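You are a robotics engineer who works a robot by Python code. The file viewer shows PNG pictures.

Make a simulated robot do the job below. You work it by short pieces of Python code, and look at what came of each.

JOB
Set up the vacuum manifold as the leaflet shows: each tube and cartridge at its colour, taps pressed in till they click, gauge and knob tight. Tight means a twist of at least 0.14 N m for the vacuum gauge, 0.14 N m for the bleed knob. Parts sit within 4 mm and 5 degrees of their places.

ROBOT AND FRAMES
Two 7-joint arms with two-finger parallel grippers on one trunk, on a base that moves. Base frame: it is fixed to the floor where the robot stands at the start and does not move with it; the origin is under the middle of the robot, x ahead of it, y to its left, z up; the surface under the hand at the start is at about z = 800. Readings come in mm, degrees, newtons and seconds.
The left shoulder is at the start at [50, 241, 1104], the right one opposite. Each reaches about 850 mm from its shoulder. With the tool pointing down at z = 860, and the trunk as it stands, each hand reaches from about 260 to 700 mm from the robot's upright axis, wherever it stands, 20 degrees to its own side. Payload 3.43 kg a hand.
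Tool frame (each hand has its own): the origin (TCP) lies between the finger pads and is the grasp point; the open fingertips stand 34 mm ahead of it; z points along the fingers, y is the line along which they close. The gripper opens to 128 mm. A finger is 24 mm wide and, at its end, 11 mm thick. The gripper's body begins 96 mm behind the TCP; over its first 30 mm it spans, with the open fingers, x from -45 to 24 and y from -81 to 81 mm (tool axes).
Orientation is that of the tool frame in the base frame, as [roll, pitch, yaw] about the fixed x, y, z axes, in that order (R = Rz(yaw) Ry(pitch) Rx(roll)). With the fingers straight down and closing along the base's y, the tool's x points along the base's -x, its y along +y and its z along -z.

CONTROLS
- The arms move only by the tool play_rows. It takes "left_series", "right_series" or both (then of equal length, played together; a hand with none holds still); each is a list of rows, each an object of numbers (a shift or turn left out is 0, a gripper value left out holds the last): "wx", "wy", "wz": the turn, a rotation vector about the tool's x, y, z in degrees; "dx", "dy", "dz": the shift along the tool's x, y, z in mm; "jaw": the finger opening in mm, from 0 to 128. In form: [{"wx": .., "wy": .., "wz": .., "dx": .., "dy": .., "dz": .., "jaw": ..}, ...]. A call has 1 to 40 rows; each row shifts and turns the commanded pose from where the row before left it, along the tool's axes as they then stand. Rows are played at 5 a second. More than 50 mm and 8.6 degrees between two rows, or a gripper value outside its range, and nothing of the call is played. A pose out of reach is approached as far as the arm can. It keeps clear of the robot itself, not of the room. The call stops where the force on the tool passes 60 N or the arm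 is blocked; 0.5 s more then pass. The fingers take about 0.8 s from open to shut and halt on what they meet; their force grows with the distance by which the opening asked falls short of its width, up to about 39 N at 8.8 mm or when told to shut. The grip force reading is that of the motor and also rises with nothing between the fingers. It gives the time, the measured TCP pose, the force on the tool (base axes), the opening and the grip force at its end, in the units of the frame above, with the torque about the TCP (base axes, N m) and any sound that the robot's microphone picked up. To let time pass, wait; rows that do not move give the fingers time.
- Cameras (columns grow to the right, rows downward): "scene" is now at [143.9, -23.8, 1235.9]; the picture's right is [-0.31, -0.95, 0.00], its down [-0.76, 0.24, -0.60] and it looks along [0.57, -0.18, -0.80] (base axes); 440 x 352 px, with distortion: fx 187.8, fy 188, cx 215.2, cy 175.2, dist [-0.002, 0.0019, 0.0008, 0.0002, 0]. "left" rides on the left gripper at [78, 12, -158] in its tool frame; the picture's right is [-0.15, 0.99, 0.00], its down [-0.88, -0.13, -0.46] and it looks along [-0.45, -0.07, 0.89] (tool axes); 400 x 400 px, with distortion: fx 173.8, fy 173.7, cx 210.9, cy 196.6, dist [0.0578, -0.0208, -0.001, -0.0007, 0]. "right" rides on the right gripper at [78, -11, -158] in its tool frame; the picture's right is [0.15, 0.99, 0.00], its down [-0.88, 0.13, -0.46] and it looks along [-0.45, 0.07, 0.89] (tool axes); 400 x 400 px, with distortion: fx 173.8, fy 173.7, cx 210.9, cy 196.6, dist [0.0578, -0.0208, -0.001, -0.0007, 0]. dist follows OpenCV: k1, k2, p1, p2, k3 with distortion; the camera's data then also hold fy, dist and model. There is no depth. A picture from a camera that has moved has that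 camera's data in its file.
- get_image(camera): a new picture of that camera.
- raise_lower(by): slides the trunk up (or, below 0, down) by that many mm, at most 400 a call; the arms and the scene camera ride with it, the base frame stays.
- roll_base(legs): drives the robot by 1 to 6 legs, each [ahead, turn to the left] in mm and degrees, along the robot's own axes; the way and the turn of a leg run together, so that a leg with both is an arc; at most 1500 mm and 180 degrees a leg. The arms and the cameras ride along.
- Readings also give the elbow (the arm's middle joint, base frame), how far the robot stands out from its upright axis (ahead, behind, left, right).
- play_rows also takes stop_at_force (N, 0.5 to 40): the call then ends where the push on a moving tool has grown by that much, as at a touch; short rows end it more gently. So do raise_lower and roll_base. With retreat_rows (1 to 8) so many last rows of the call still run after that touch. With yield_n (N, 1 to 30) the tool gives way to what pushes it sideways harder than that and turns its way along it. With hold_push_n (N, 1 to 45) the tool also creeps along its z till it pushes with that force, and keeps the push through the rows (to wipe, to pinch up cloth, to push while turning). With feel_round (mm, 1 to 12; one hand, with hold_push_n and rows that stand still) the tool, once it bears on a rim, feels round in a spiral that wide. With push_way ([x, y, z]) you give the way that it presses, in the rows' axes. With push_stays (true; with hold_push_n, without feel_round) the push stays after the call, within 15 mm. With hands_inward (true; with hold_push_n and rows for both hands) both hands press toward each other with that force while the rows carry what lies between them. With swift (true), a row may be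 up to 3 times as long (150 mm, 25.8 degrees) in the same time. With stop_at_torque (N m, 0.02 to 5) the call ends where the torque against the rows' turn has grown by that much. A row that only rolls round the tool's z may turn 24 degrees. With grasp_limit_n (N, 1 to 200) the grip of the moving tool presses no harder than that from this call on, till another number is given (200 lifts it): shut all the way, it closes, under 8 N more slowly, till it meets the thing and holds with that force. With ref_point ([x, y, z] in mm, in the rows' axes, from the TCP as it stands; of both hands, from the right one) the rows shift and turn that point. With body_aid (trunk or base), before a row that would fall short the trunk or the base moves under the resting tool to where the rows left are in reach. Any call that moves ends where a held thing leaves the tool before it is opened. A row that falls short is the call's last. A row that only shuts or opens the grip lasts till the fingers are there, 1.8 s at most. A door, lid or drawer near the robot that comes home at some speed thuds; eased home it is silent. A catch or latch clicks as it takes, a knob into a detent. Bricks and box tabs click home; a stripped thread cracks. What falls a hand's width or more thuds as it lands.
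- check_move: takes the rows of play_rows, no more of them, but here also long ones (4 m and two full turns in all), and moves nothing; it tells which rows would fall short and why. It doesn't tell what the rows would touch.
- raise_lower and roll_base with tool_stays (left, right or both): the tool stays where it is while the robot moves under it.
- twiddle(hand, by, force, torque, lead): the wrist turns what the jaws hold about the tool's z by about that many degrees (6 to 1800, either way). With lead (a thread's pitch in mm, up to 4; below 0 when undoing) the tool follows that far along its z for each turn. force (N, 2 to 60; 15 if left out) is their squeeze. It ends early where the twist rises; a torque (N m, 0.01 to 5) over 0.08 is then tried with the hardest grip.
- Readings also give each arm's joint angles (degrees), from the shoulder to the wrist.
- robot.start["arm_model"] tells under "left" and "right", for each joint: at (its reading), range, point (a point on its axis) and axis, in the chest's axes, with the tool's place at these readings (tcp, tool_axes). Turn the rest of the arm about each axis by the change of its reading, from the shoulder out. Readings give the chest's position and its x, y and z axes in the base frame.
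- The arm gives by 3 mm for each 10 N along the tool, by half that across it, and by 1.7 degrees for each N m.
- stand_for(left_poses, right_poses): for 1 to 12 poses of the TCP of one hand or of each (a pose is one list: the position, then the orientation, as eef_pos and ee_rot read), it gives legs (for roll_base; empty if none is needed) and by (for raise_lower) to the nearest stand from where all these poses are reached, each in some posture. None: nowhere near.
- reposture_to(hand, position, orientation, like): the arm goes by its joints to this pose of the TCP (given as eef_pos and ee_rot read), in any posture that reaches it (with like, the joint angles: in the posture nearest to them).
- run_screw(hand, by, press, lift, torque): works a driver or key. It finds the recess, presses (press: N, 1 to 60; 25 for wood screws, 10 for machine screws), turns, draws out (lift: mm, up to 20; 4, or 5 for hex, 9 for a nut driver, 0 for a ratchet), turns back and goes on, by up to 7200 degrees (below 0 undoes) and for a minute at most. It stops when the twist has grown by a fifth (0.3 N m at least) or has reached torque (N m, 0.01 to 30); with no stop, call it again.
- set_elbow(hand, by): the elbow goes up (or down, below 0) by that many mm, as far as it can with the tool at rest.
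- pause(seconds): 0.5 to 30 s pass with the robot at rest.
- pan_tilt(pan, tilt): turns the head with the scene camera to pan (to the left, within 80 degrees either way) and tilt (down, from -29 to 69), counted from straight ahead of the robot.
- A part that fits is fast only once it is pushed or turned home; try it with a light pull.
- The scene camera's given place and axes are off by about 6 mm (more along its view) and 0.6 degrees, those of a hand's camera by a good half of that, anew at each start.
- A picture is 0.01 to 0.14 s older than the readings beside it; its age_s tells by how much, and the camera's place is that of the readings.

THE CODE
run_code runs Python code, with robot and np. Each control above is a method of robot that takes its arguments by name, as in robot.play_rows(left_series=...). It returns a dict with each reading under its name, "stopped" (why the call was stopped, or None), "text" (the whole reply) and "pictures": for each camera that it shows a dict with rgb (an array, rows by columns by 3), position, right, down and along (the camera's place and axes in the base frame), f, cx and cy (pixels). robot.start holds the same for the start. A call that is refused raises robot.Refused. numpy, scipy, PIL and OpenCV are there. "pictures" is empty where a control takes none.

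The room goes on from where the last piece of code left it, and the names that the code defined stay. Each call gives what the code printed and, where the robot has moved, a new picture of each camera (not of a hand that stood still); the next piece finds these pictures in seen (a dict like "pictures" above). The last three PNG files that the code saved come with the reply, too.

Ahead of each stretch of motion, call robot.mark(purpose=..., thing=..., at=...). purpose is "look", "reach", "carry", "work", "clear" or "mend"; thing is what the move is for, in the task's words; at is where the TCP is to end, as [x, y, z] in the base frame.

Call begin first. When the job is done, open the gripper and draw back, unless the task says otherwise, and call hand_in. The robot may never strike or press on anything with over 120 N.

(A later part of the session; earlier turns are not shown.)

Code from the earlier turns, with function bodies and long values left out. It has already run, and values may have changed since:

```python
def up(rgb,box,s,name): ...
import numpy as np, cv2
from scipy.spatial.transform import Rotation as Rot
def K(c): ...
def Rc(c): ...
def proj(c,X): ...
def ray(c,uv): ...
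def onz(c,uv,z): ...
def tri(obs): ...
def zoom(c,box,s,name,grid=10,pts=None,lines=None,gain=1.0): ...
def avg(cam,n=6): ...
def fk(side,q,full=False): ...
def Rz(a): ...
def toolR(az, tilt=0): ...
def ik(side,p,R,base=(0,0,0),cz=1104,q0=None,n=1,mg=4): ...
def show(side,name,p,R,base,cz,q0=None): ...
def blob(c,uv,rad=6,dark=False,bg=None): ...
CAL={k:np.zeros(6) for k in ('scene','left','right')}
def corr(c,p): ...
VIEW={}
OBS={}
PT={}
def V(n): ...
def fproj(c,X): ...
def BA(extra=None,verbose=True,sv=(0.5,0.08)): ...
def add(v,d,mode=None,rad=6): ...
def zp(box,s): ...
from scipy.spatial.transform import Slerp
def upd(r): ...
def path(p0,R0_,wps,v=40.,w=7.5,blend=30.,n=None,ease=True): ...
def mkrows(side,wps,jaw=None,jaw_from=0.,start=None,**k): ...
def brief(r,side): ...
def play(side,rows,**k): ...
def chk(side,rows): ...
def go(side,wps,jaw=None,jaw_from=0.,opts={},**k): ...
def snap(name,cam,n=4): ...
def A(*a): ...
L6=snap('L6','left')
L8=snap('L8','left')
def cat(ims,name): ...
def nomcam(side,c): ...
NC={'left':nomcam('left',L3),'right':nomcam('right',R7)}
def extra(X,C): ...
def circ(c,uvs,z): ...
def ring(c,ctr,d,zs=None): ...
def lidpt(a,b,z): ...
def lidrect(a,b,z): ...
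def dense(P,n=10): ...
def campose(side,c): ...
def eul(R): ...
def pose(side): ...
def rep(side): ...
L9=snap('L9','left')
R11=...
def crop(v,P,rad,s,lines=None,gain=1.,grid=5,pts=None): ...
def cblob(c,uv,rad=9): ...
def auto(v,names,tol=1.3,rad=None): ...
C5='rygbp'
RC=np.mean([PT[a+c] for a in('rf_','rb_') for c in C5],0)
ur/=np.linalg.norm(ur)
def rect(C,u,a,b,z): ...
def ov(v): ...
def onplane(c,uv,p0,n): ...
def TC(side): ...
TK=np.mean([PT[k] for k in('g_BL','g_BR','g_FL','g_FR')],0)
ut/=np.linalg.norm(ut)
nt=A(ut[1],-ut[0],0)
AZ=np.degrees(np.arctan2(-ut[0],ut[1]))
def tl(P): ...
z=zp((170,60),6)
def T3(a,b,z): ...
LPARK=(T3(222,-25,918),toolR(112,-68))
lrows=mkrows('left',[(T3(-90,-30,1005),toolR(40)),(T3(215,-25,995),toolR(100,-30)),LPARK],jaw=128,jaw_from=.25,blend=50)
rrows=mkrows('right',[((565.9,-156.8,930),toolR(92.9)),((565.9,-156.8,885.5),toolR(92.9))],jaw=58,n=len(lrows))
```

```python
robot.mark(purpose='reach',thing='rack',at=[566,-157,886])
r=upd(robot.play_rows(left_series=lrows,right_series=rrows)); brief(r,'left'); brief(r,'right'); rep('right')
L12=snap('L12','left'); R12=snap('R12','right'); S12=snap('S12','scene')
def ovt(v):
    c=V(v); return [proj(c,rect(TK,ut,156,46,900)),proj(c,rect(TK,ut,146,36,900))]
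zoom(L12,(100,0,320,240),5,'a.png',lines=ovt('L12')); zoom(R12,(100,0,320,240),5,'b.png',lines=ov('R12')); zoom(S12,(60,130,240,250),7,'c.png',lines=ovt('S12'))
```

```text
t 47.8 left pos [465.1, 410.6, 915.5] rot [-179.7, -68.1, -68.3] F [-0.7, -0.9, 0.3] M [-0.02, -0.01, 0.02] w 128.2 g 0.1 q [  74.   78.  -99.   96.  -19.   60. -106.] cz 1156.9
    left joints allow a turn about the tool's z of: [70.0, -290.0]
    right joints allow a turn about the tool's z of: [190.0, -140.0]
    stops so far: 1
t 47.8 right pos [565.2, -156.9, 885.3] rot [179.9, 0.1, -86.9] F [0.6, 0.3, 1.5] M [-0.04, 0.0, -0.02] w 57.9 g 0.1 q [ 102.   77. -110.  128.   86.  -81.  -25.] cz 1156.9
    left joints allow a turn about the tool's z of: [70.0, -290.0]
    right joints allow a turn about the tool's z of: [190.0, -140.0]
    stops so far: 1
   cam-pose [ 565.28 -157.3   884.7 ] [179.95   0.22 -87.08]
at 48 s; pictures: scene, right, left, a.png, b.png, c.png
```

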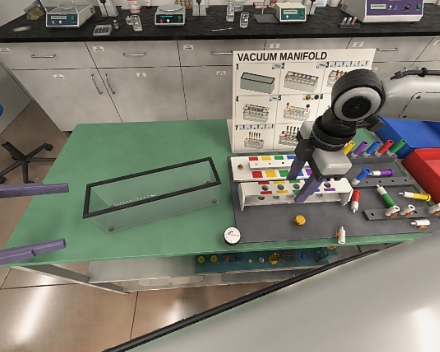

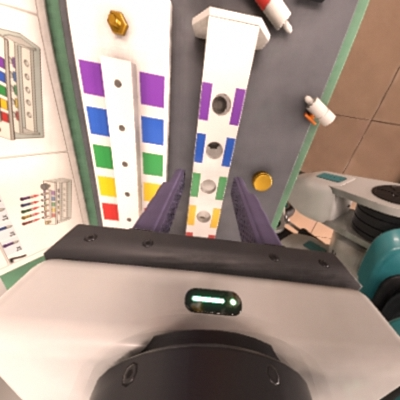

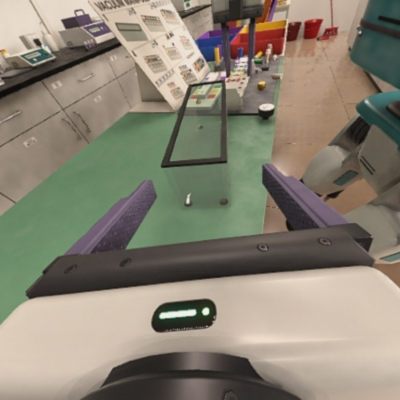

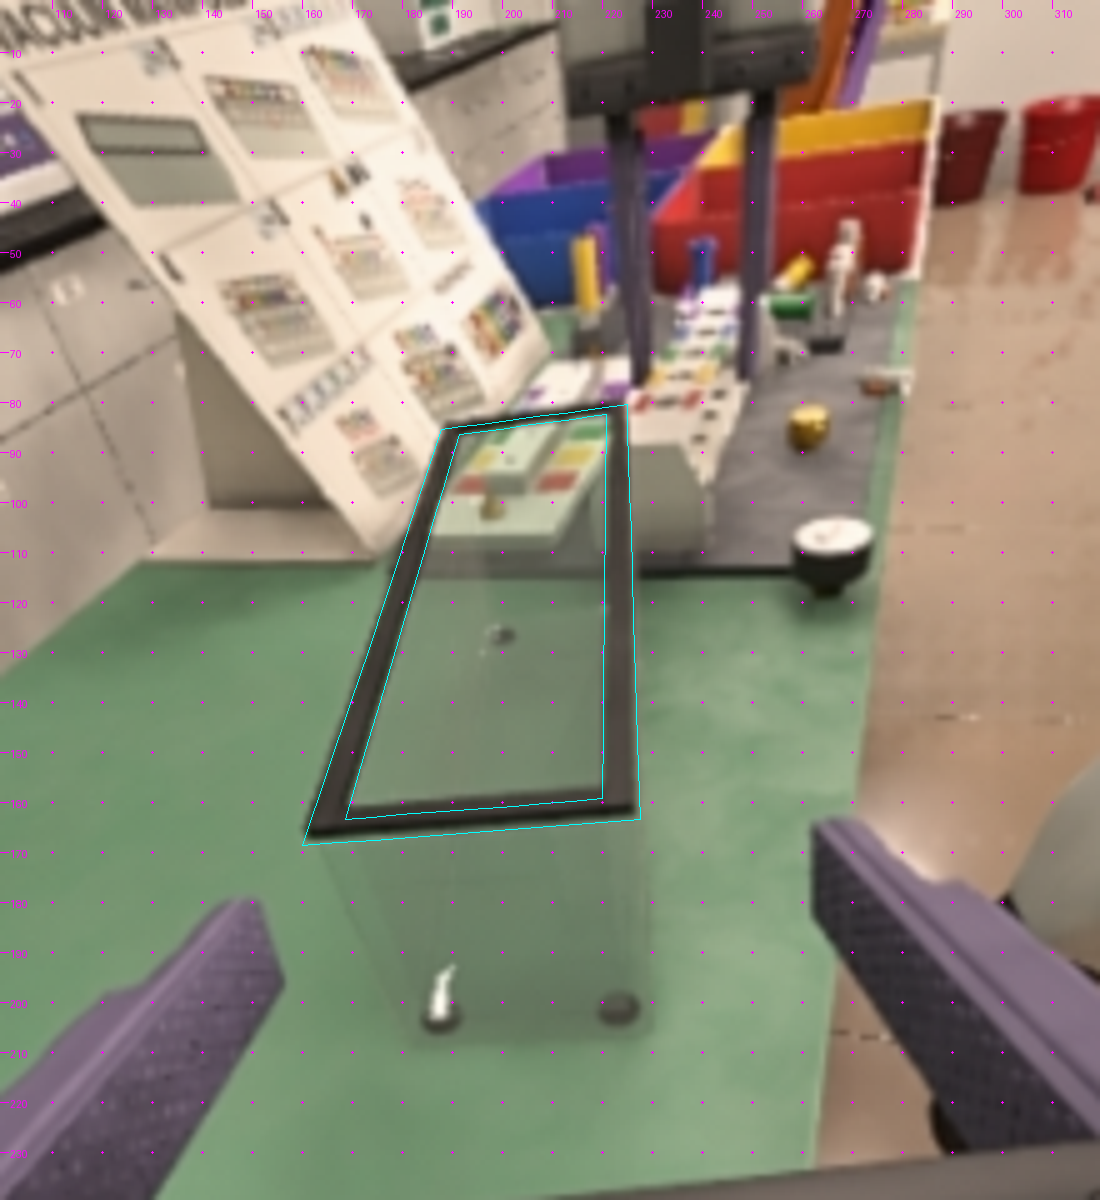

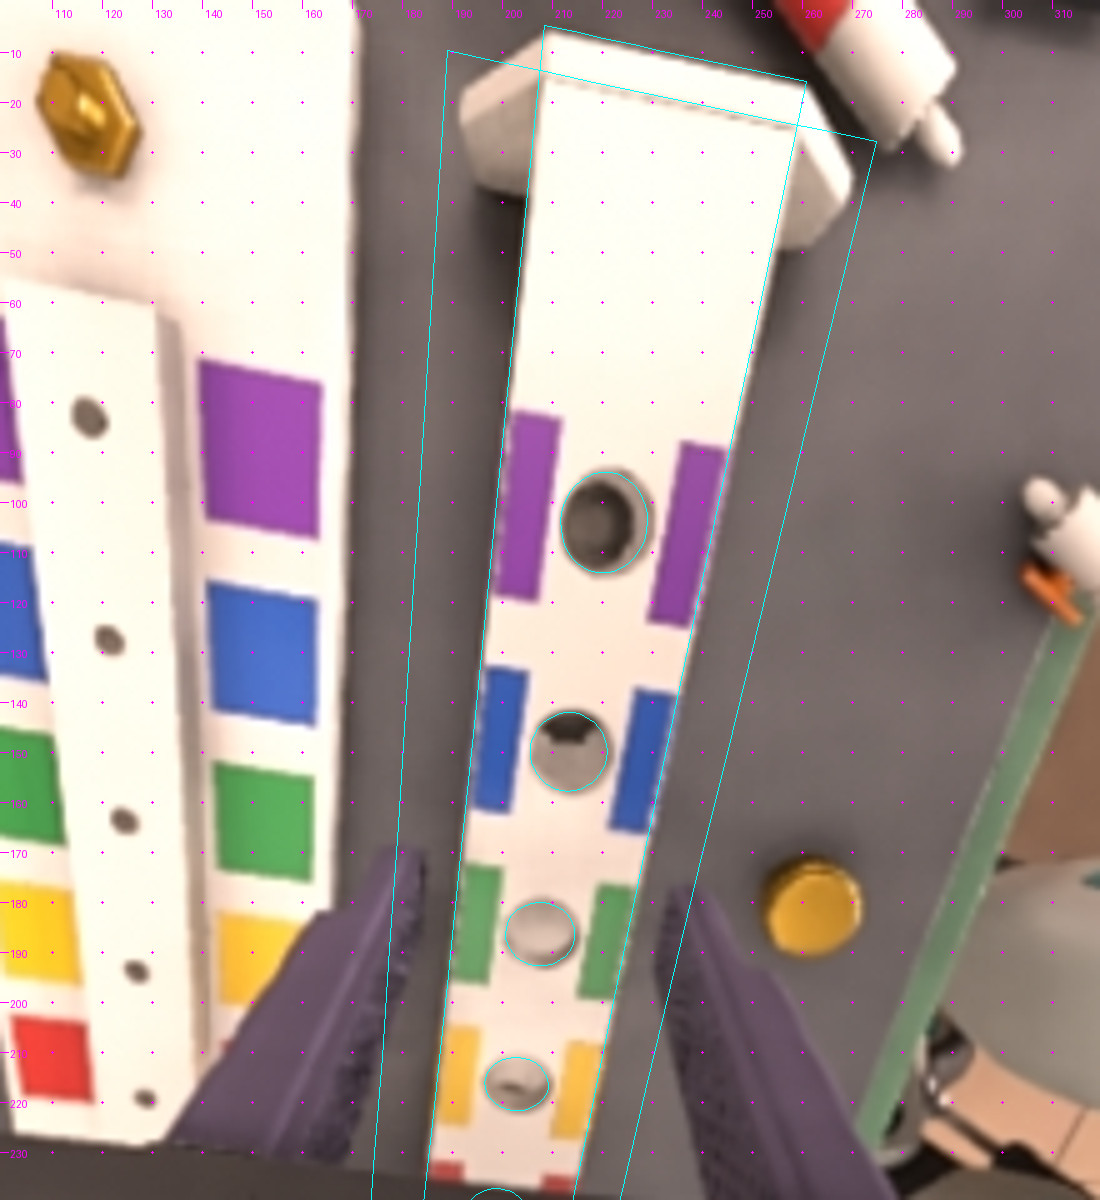

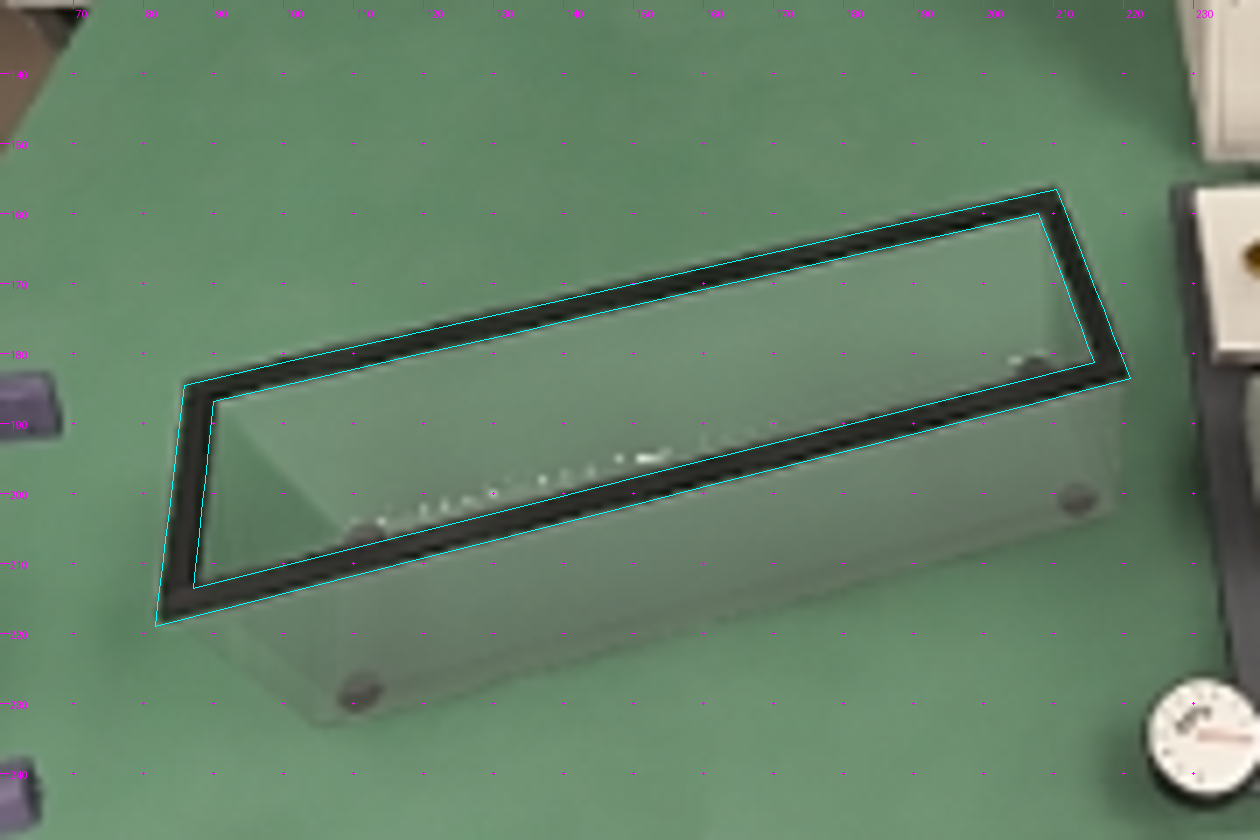

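```python
auto('R12',['lf_p','lf_b','lf_g','lh_p','lh_b','lh_g','lh_y','lh_r','rf_b','rf_g','rb_b','rb_g','rf_p','rb_p'],rad=None) if False else None
rows=[dict(jaw=0)]
r=play('right',rows,grasp_limit_n=200); RACKGRIP=rep('right')
robot.mark(purpose='carry',thing='rack',at=[549.6,204.9,892])
r=play('right',[dict(dz=-4),dict(dz=-8),dict(dz=-10),dict(dz=-8)]); rep('right')
R13=snap('R13','right'); L13=snap('L13','left'); S13=snap('S13','scene')
zoom(R13,(150,0,300,240),5,'b.png')
```

```text
t 48.8 right pos [565.4, -156.8, 885.4] rot [179.9, 0.1, -86.9] F [0.6, -0.5, 0.4] M [0.0, 0.0, 0.03] w 39.5 g 38.6 q [ 102.   77. -110.  128.   86.  -81.  -25.] cz 1156.9
    left_mean force: [-0.22, 0.25, -0.31]
    right_mean force: [0.49, 0.06, -0.07]
    right joints allow a turn about the tool's z of: [190.0, -140.0]
    stops so far: 1
   cam-pose [ 565.48 -157.2   884.72] [179.91   0.22 -87.08]
t 50.1 right pos [566.1, -156.5, 916.6] rot [179.9, 0.2, -86.9] F [-0.3, 0.6, -1.1] M [0.02, -0.01, -0.04] w 39.6 g 38.7 q [ 104.   77. -107.  128.   91.  -86.  -25.] cz 1156.9
    right joints allow a turn about the tool's z of: [190.0, -140.0]
    stops so far: 1
   cam-pose [ 565.69 -156.36  914.07] [-179.97    0.2   -86.94]
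at 50 s; pictures: scene, right, b.png
```

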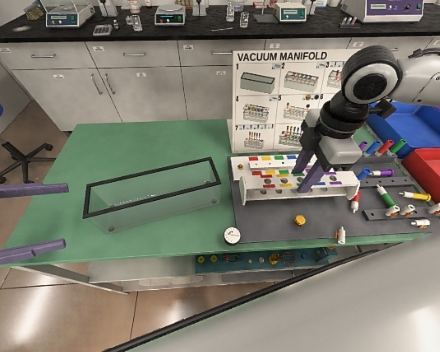

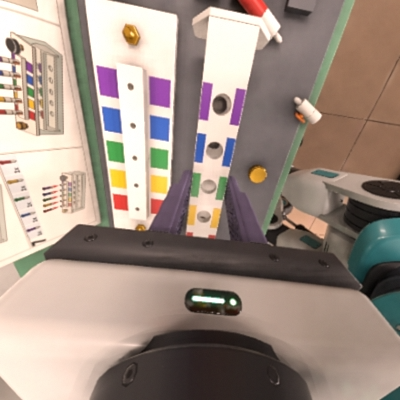

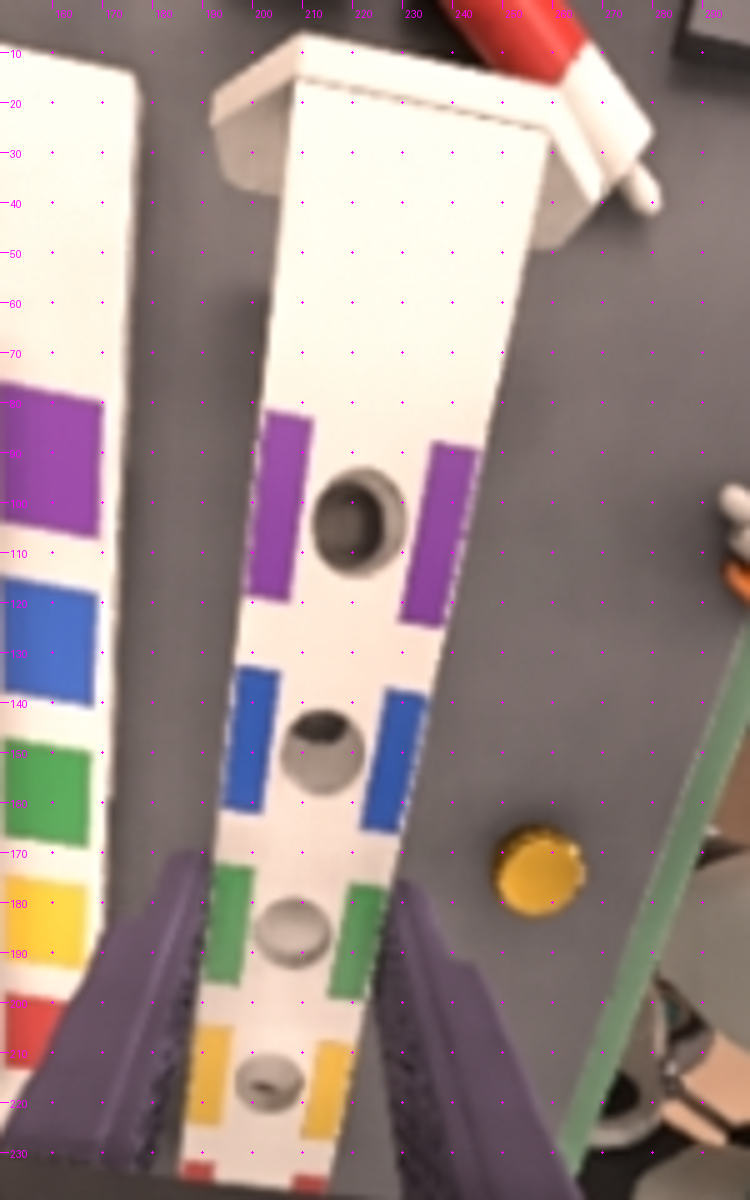

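```python
def inhand(grip,P,Robj):
    p,R=grip; return R.T@(P-p),R.T@Robj
def tool_for(ih,P,Robj):
    d,Q=ih; R=Robj@Q.T; return P-R@d,R
IH=inhand(RACKGRIP,RC,Rz(2.87)); print(IH[0]); IH[0][1]=0
def rackat(z,a=0,b=0,daz=0): return tool_for(IH,T3(a,b,z),Rz(AZ+daz))
p,R=pose('right'); tp=rackat(972)
rows=mkrows('right',[((566,-150,1015),R),(tp[0]+[0,0,22],tp[1]),tp],v=30,blend=45)
t=chk('right',rows); print(len(rows),t)
if 'every row' in t:
    r=play('right',rows); p,R=rep('right'); print(tp[0],eul(tp[1]))
    R14=snap('R14','right'); L14=snap('L14','left'); S14=snap('S14','scene')
    def ovr(v,p,R):
        c=V(v); C=p+R@IH[0]; Q=R@IH[1]; f=lambda a,b,z:proj(c,dense(A(*[C+Q@A(j*b,i*a,z) for i,j in((1,1),(1,-1),(-1,-1),(-1,1),(1,1))])))
        return [f(144.3,20,0),f(144.3,34,-61),proj(c,rect(TK,ut,146.5,36.5,901))]
    zoom(L14,(140,0,280,190),6,'a.png',lines=ovr('L14',p,R)); zoom(R14,(150,0,300,240),5,'b.png',lines=ovr('R14',p,R)); zoom(S14,(50,110,250,250),7,'c.png',lines=ovr('S14',p,R))
```

```text
[-0.32 -0.44 21.15]
18 every row is in reach
t 54.1 right pos [549.2, 205.3, 993.0] rot [179.6, 0.0, -73.7] F [-0.3, -0.6, -2.4] M [-0.01, 0.01, 0.02] w 39.6 g 39.1 q [107.   6. -98.  85. 108. -86. -12.] cz 1155.5
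    right joints allow a turn about the tool's z of: [210.0, -160.0]
    stops so far: 1
   cam-pose [549.78 204.48 993.08] [179.67  -0.06 -73.81]
[549.77 204.54 993.15] [179.91   0.22 -73.47]
at 54 s; pictures: scene, right, a.png, b.png, c.png
```

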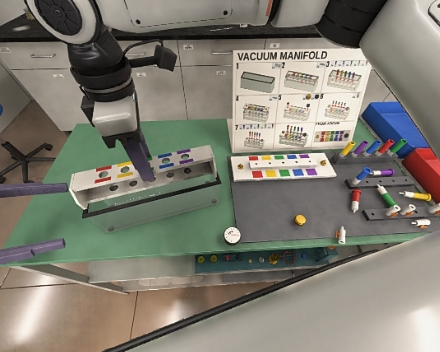

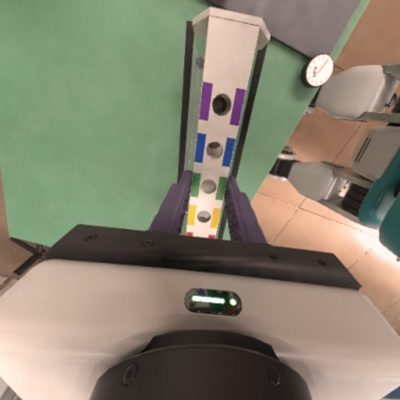

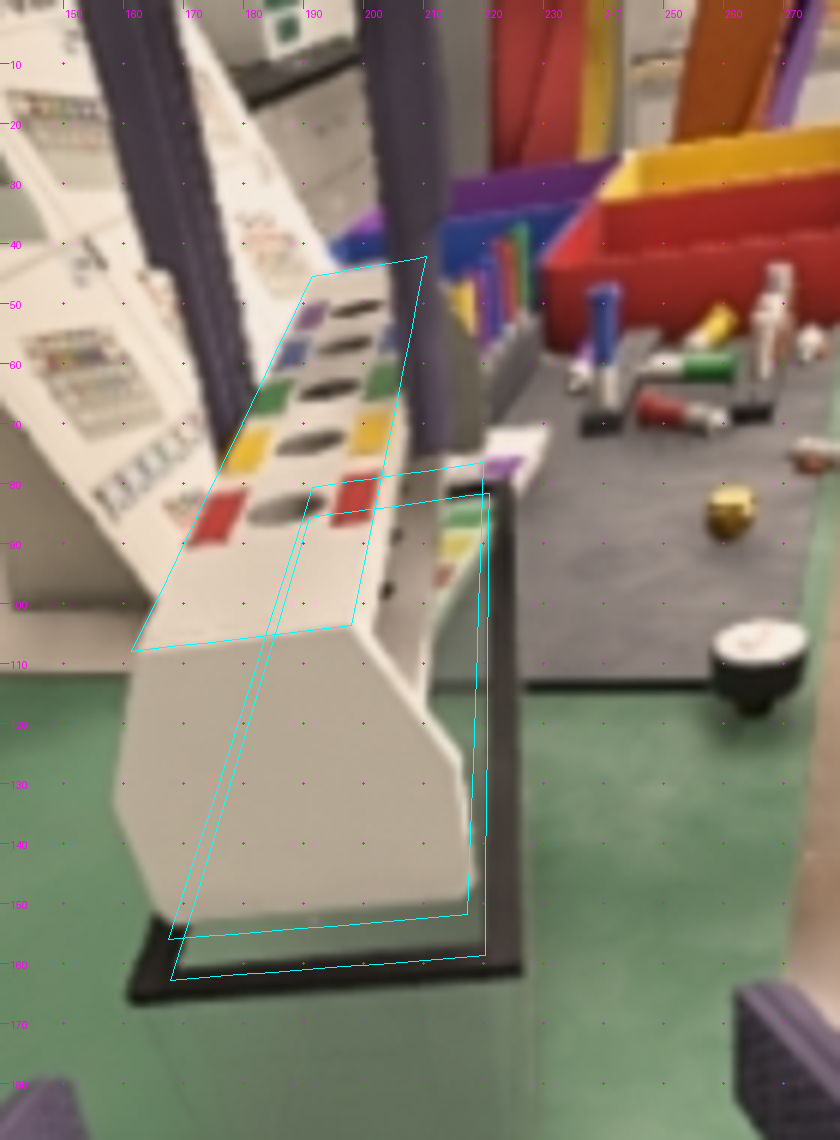

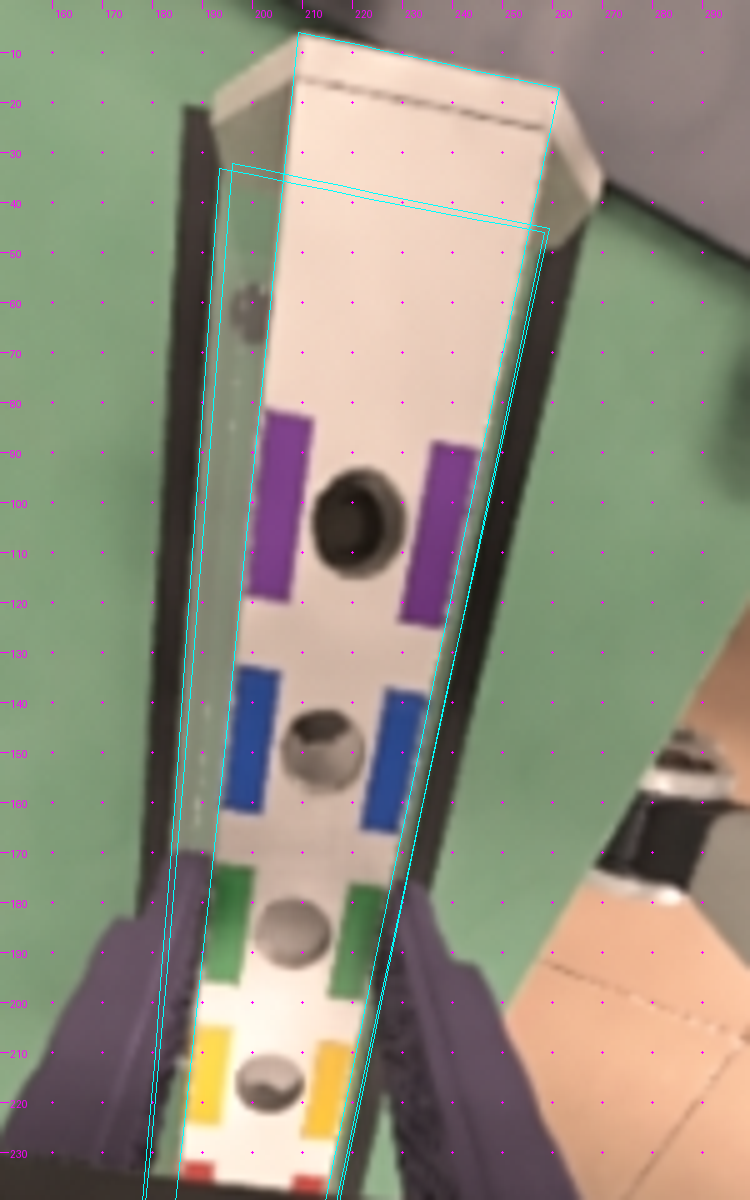

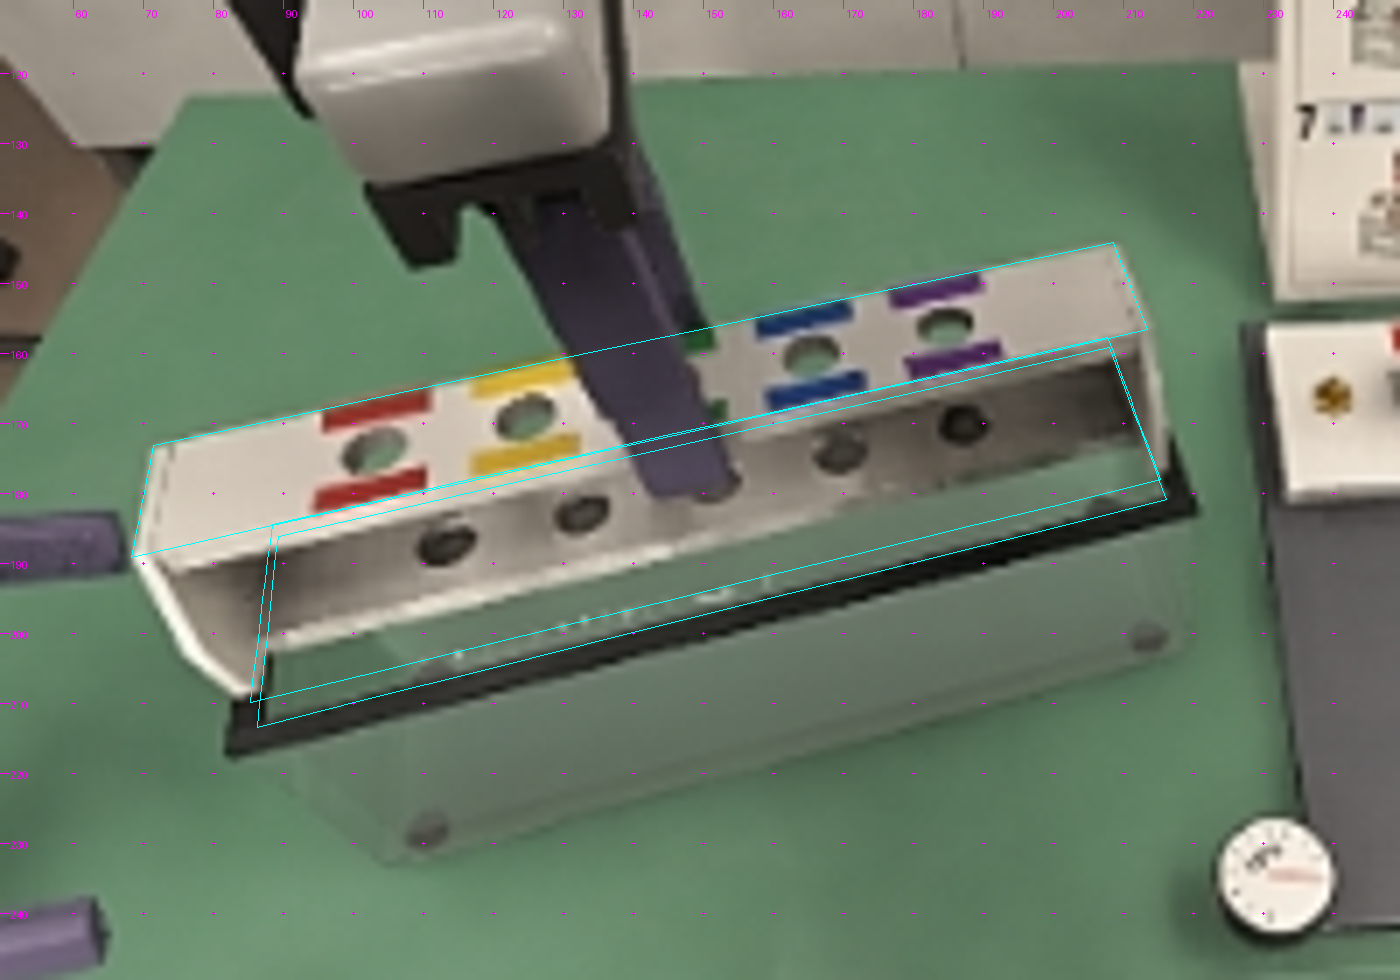

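```python
tp=rackat(963,0,-.2); tq=rackat(948,0,-.2)
rows=mkrows('right',[tp],n=2,ease=False)+mkrows('right',[tq],start=tp,n=4,ease=False)
r=play('right',rows,stop_at_force=4); p,R=rep('right'); print(tq[0],eul(tq[1]))
L15=snap('L15','left'); zoom(L15,(140,40,280,190),6,'a.png')
```

```text
t 55.7 right pos [549.8, 204.8, 969.3] rot [179.8, 0.5, -73.1] F [0.6, -0.5, -1.3] M [-0.04, 0.0, -0.02] w 39.6 g 39.0 q [105.   7. -99.  87. 105. -84. -12.] cz 1155.4
    right joints allow a turn about the tool's z of: [210.0, -160.0]
    stops so far: 1
   cam-pose [548.52 205.39 969.1 ] [179.72   0.4  -73.23]
[549.58 204.48 969.15] [179.91   0.22 -73.47]
at 56 s; pictures: scene, right, a.png
```

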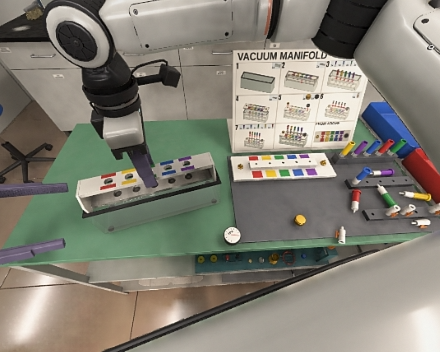

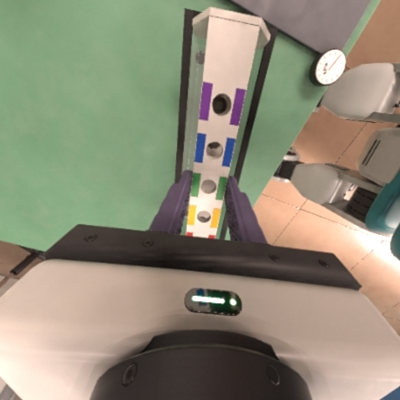

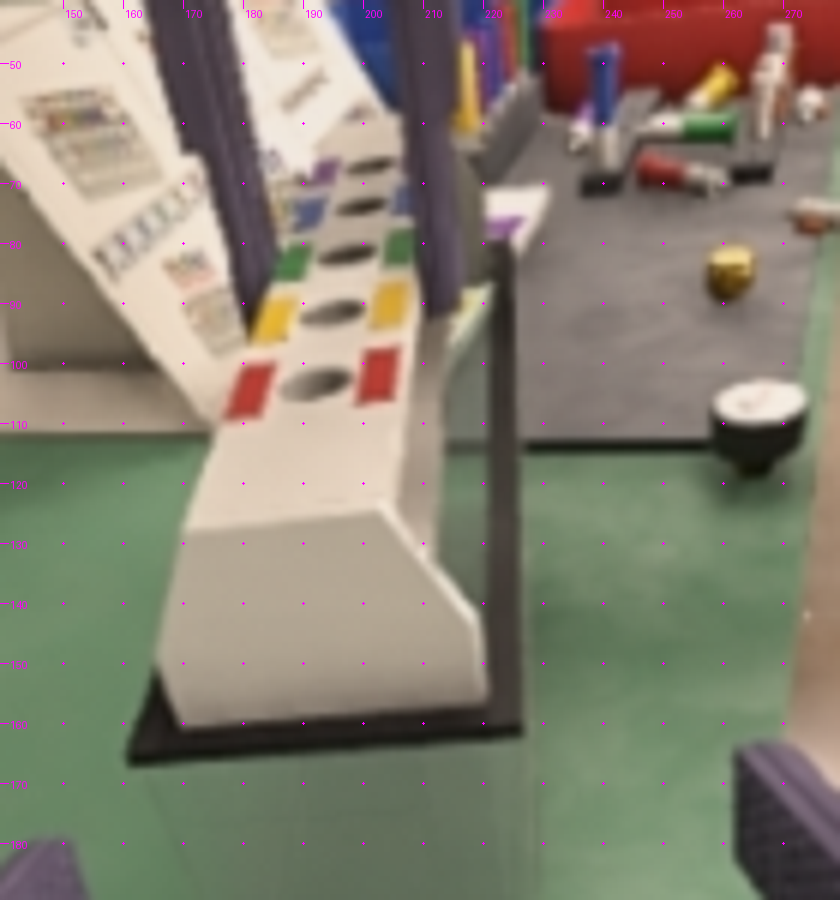

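```python
p,R=pose('right'); tq=rackat(860,0,0)
Rm=Slerp([0,1],Rot.from_matrix([R,tq[1]]))(.6).as_matrix()
w1=(A(*(p*.3+tq[0]*.7)[:2],950),Rm)
rows=mkrows('right',[w1,(A(*w1[0][:2],900),Rm)],v=12,ease=False)+mkrows('right',[(A(*w1[0][:2],880),Rm)],start=(A(*w1[0][:2],900),Rm),v=2.5,ease=False)
r=play('right',rows,stop_at_force=5); p,R=rep('right')
L16=snap('L16','left'); R16=snap('R16','right'); zoom(L16,(140,40,280,220),6,'a.png'); zoom(R16,(130,0,300,240),5,'b.png')
```

```text
t 60.0 right pos [550.5, 203.9, 894.3] rot [-179.4, 0.2, -73.4] F [0.1, 0.7, 0.2] M [0.04, -0.05, -0.05] w 39.6 g 39.0 q [  98.    6. -104.   88.   98.  -77.  -10.] cz 1155.9
    right joints allow a turn about the tool's z of: [200.0, -160.0]
    stops so far: 1
    stopped in row 11 (right hand): the force on the tool changed by as much as was asked; the commanded pose now lies on the row's line, as far along as the tool got
   cam-pose [552.33 204.32 894.62] [-179.31    0.18  -73.45]
at 60 s; pictures: scene, right, a.png, b.png
```

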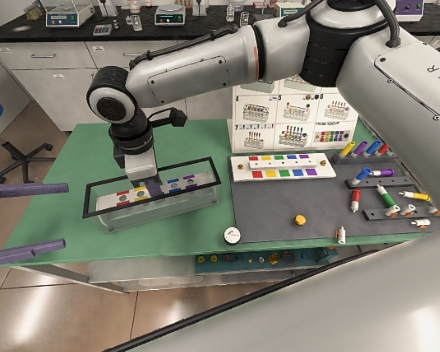

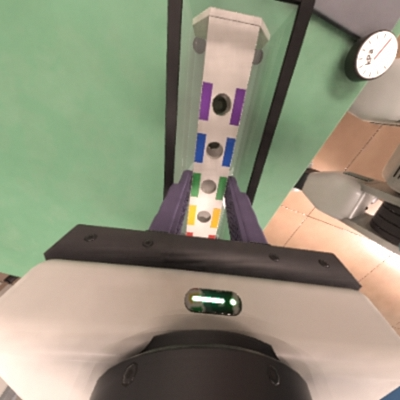

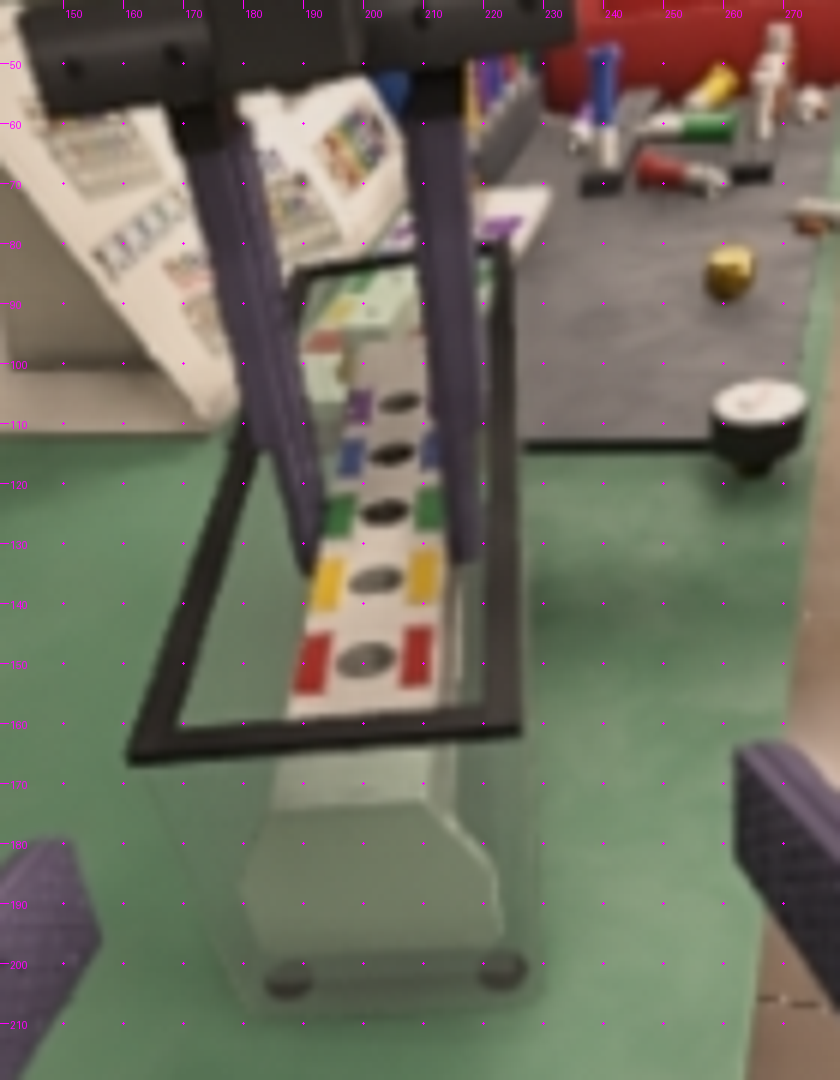

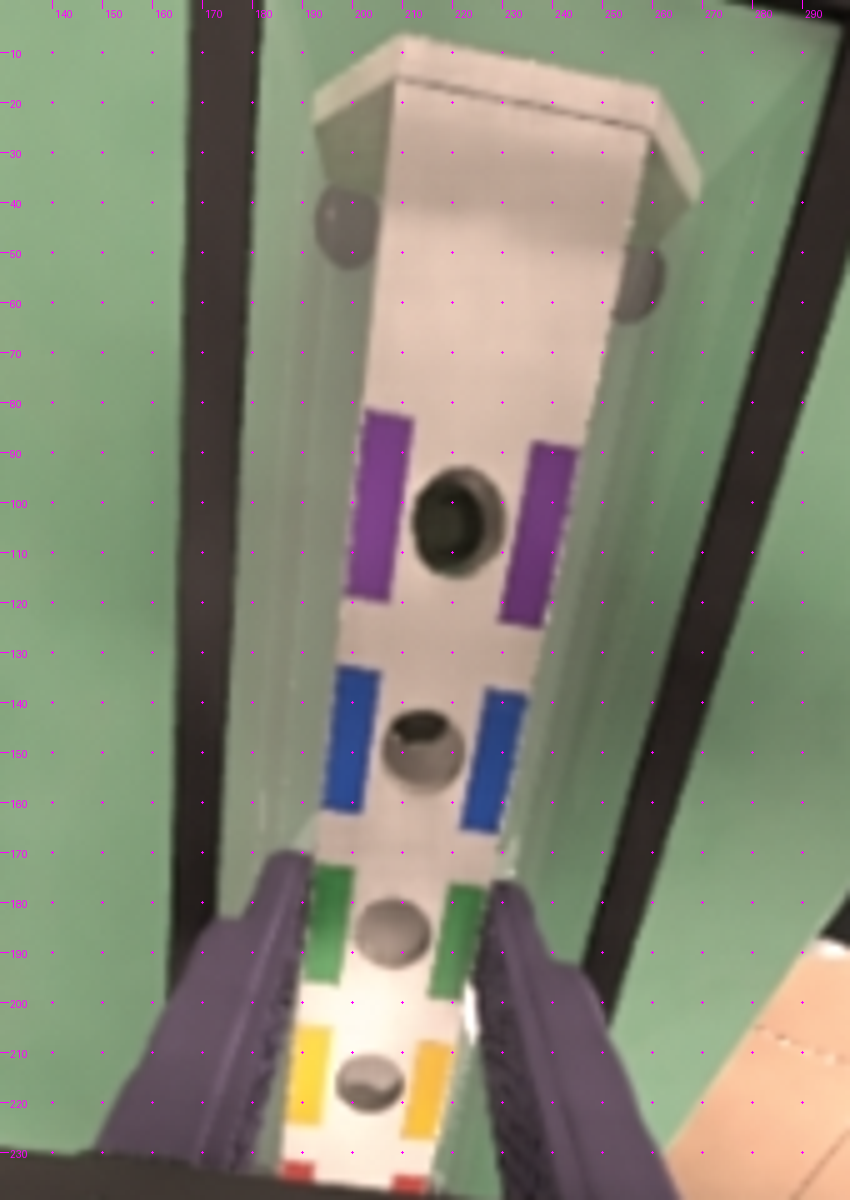

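```python
z=zp((140,40),6)
print(tl(onplane(V('L16'),[z(262,957),z(502,936),z(278,806),z(428,797)],T3(144.3,0,0),ut)))
z=zp((140,0),6); print(tl(onplane(V('L14'),[z(160,922),z(478,892),z(134,650),z(352,625)],T3(144.3,0,0),ut)))
z=zp((140,40),6); print('tank bottom',tl(onplane(V('L16'),[z(255,1022),z(543,1008)],T3(156,0,0),ut)))
print(tl(p), tl(p+R@IH[0]), tl(p+R@A(0,35.3,-9)),tl(p+R@A(0,-35.3,-9)))
```

```text
[[144.3   35.92 819.49]
 [144.3  -34.57 823.01]
 [144.3   17.05 877.01]
 [144.3  -20.49 876.49]]
[[144.3   34.68 915.25]
 [144.3  -36.24 915.96]
 [144.3   20.17 971.42]
 [144.3  -19.36 971.41]]
tank bottom [[156.    40.39 803.65]
 [156.   -44.82 803.98]]
[[ -1.33   2.42 894.62]] [[ -0.95   2.68 873.48]] [[ -1.4  -32.98 903.2 ]] [[ -1.32  37.61 904.05]]
at 60 s; pictures: none, as the robot has not moved
```

```python
p,R=pose('right'); tq=rackat(874,0,.2)
r=go('right',[tq],n=2,ease=False); p,R=rep('right'); print(tl(p+R@A(0,35.3,-9)),tl(p+R@A(0,-35.3,-9)))
r=play('right',[dict(dz=1.5)]*7,stop_at_force=4); p,R=rep('right'); print(tl(p+R@IH[0]),tl(p+R@A(0,35.3,-9)),tl(p+R@A(0,-35.3,-9)))
L16=snap('L16','left'); zoom(L16,(140,40,280,220),6,'a.png')
```

```text
t 60.5 right pos [550.4, 203.8, 893.5] rot [179.8, 0.5, -73.6] F [5.4, 0.4, -2.8] M [0.03, 0.0, -0.07] w 39.5 g 39.0 q [  98.    6. -104.   87.   98.  -77.  -10.] cz 1155.9
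    right joints allow a turn about the tool's z of: [200.0, -160.0]
    stops so far: 1
   cam-pose [550.72 205.12 895.08] [179.79   0.4  -73.7 ]
[[ -0.05 -34.17 904.21]] [[ -0.28  36.43 903.96]]
t 61.6 right pos [550.4, 203.7, 893.4] rot [179.8, 0.5, -73.5] F [4.1, 0.4, -2.8] M [-0.05, 0.03, -0.05] w 39.5 g 38.8 q [  97.    6. -104.   87.   98.  -77.  -10.] cz 1155.9
    right joints allow a turn about the tool's z of: [200.0, -160.0]
    stops so far: 1
    stopped in row 3 (right hand): the force on the tool changed by as much as was asked; the commanded pose now lies on the row's line, as far along as the tool got
   cam-pose [550.76 205.03 894.88] [179.77   0.39 -73.62]
[[  0.25   1.03 873.73]] [[ -0.2  -34.15 904.02]] [[ -0.33  36.45 903.73]]
at 62 s; pictures: scene, a.png
```

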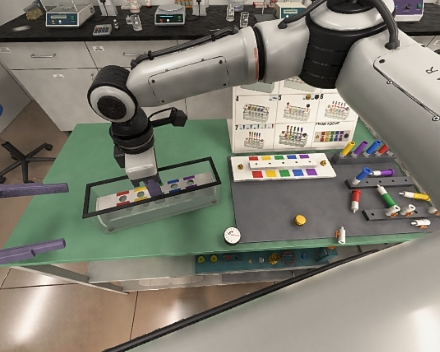

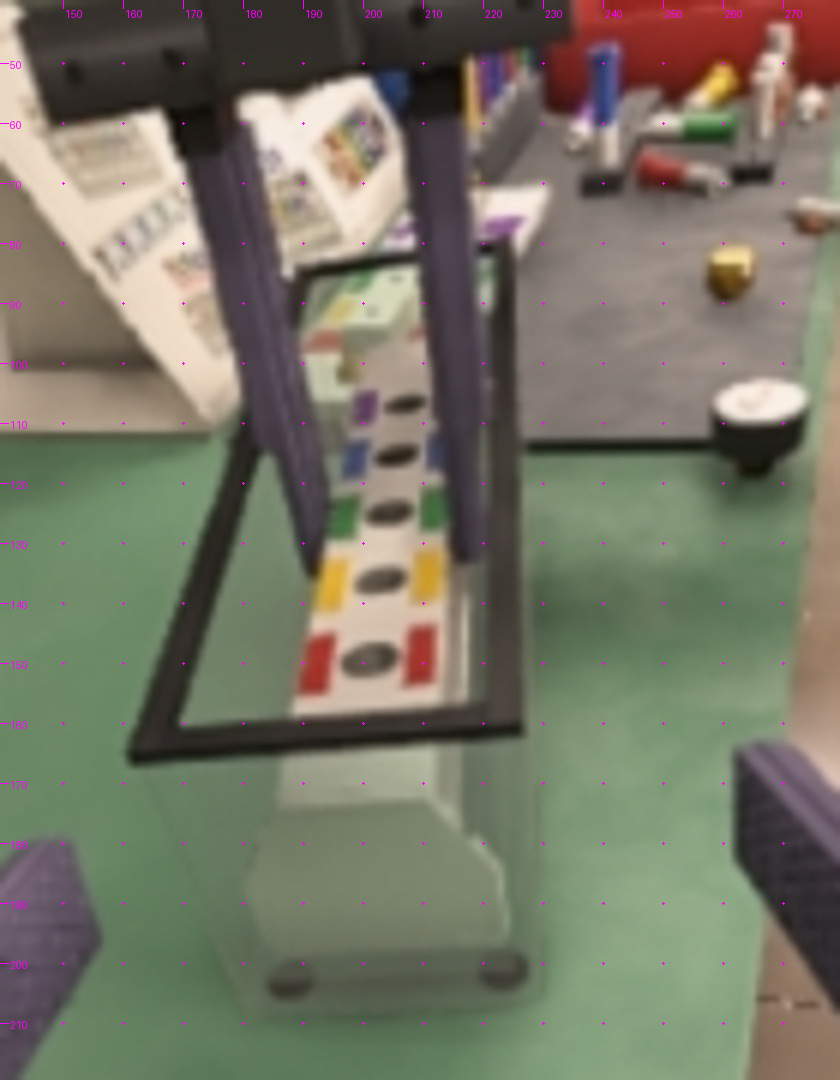

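```python
R16=snap('R16','right'); S16=snap('S16','scene'); p,R=pose('right')
def ovr(v,p,R):
    c=V(v); C=p+R@IH[0]; Q=R@IH[1]; f=lambda a,b,z:proj(c,dense(A(*[C+Q@A(j*b,i*a,z) for i,j in((1,1),(1,-1),(-1,-1),(-1,1),(1,1))])))
    fing=lambda s:proj(c,A(*[p+R@A(-12,s*y,z) for y,z in((19.8,34),(30.8,34),(30.8,-9),(35.3,-9),(35.3,-60))]))
    return [f(144.3,20,0),f(144.3,35,-57),proj(c,rect(TK,ut,146.5,36.5,901)),fing(1),fing(-1)]
zoom(L16,(155,85,240,215),10,'a.png',lines=ovr('L16',p,R),grid=5); zoom(S16,(75,145,230,245),9,'b.png',lines=ovr('S16',p,R)); zoom(R16,(130,0,300,240),5,'c.png',lines=ovr('R16',p,R)[:3])
```

```text
at 62 s; pictures: a.png, b.png, c.png
```

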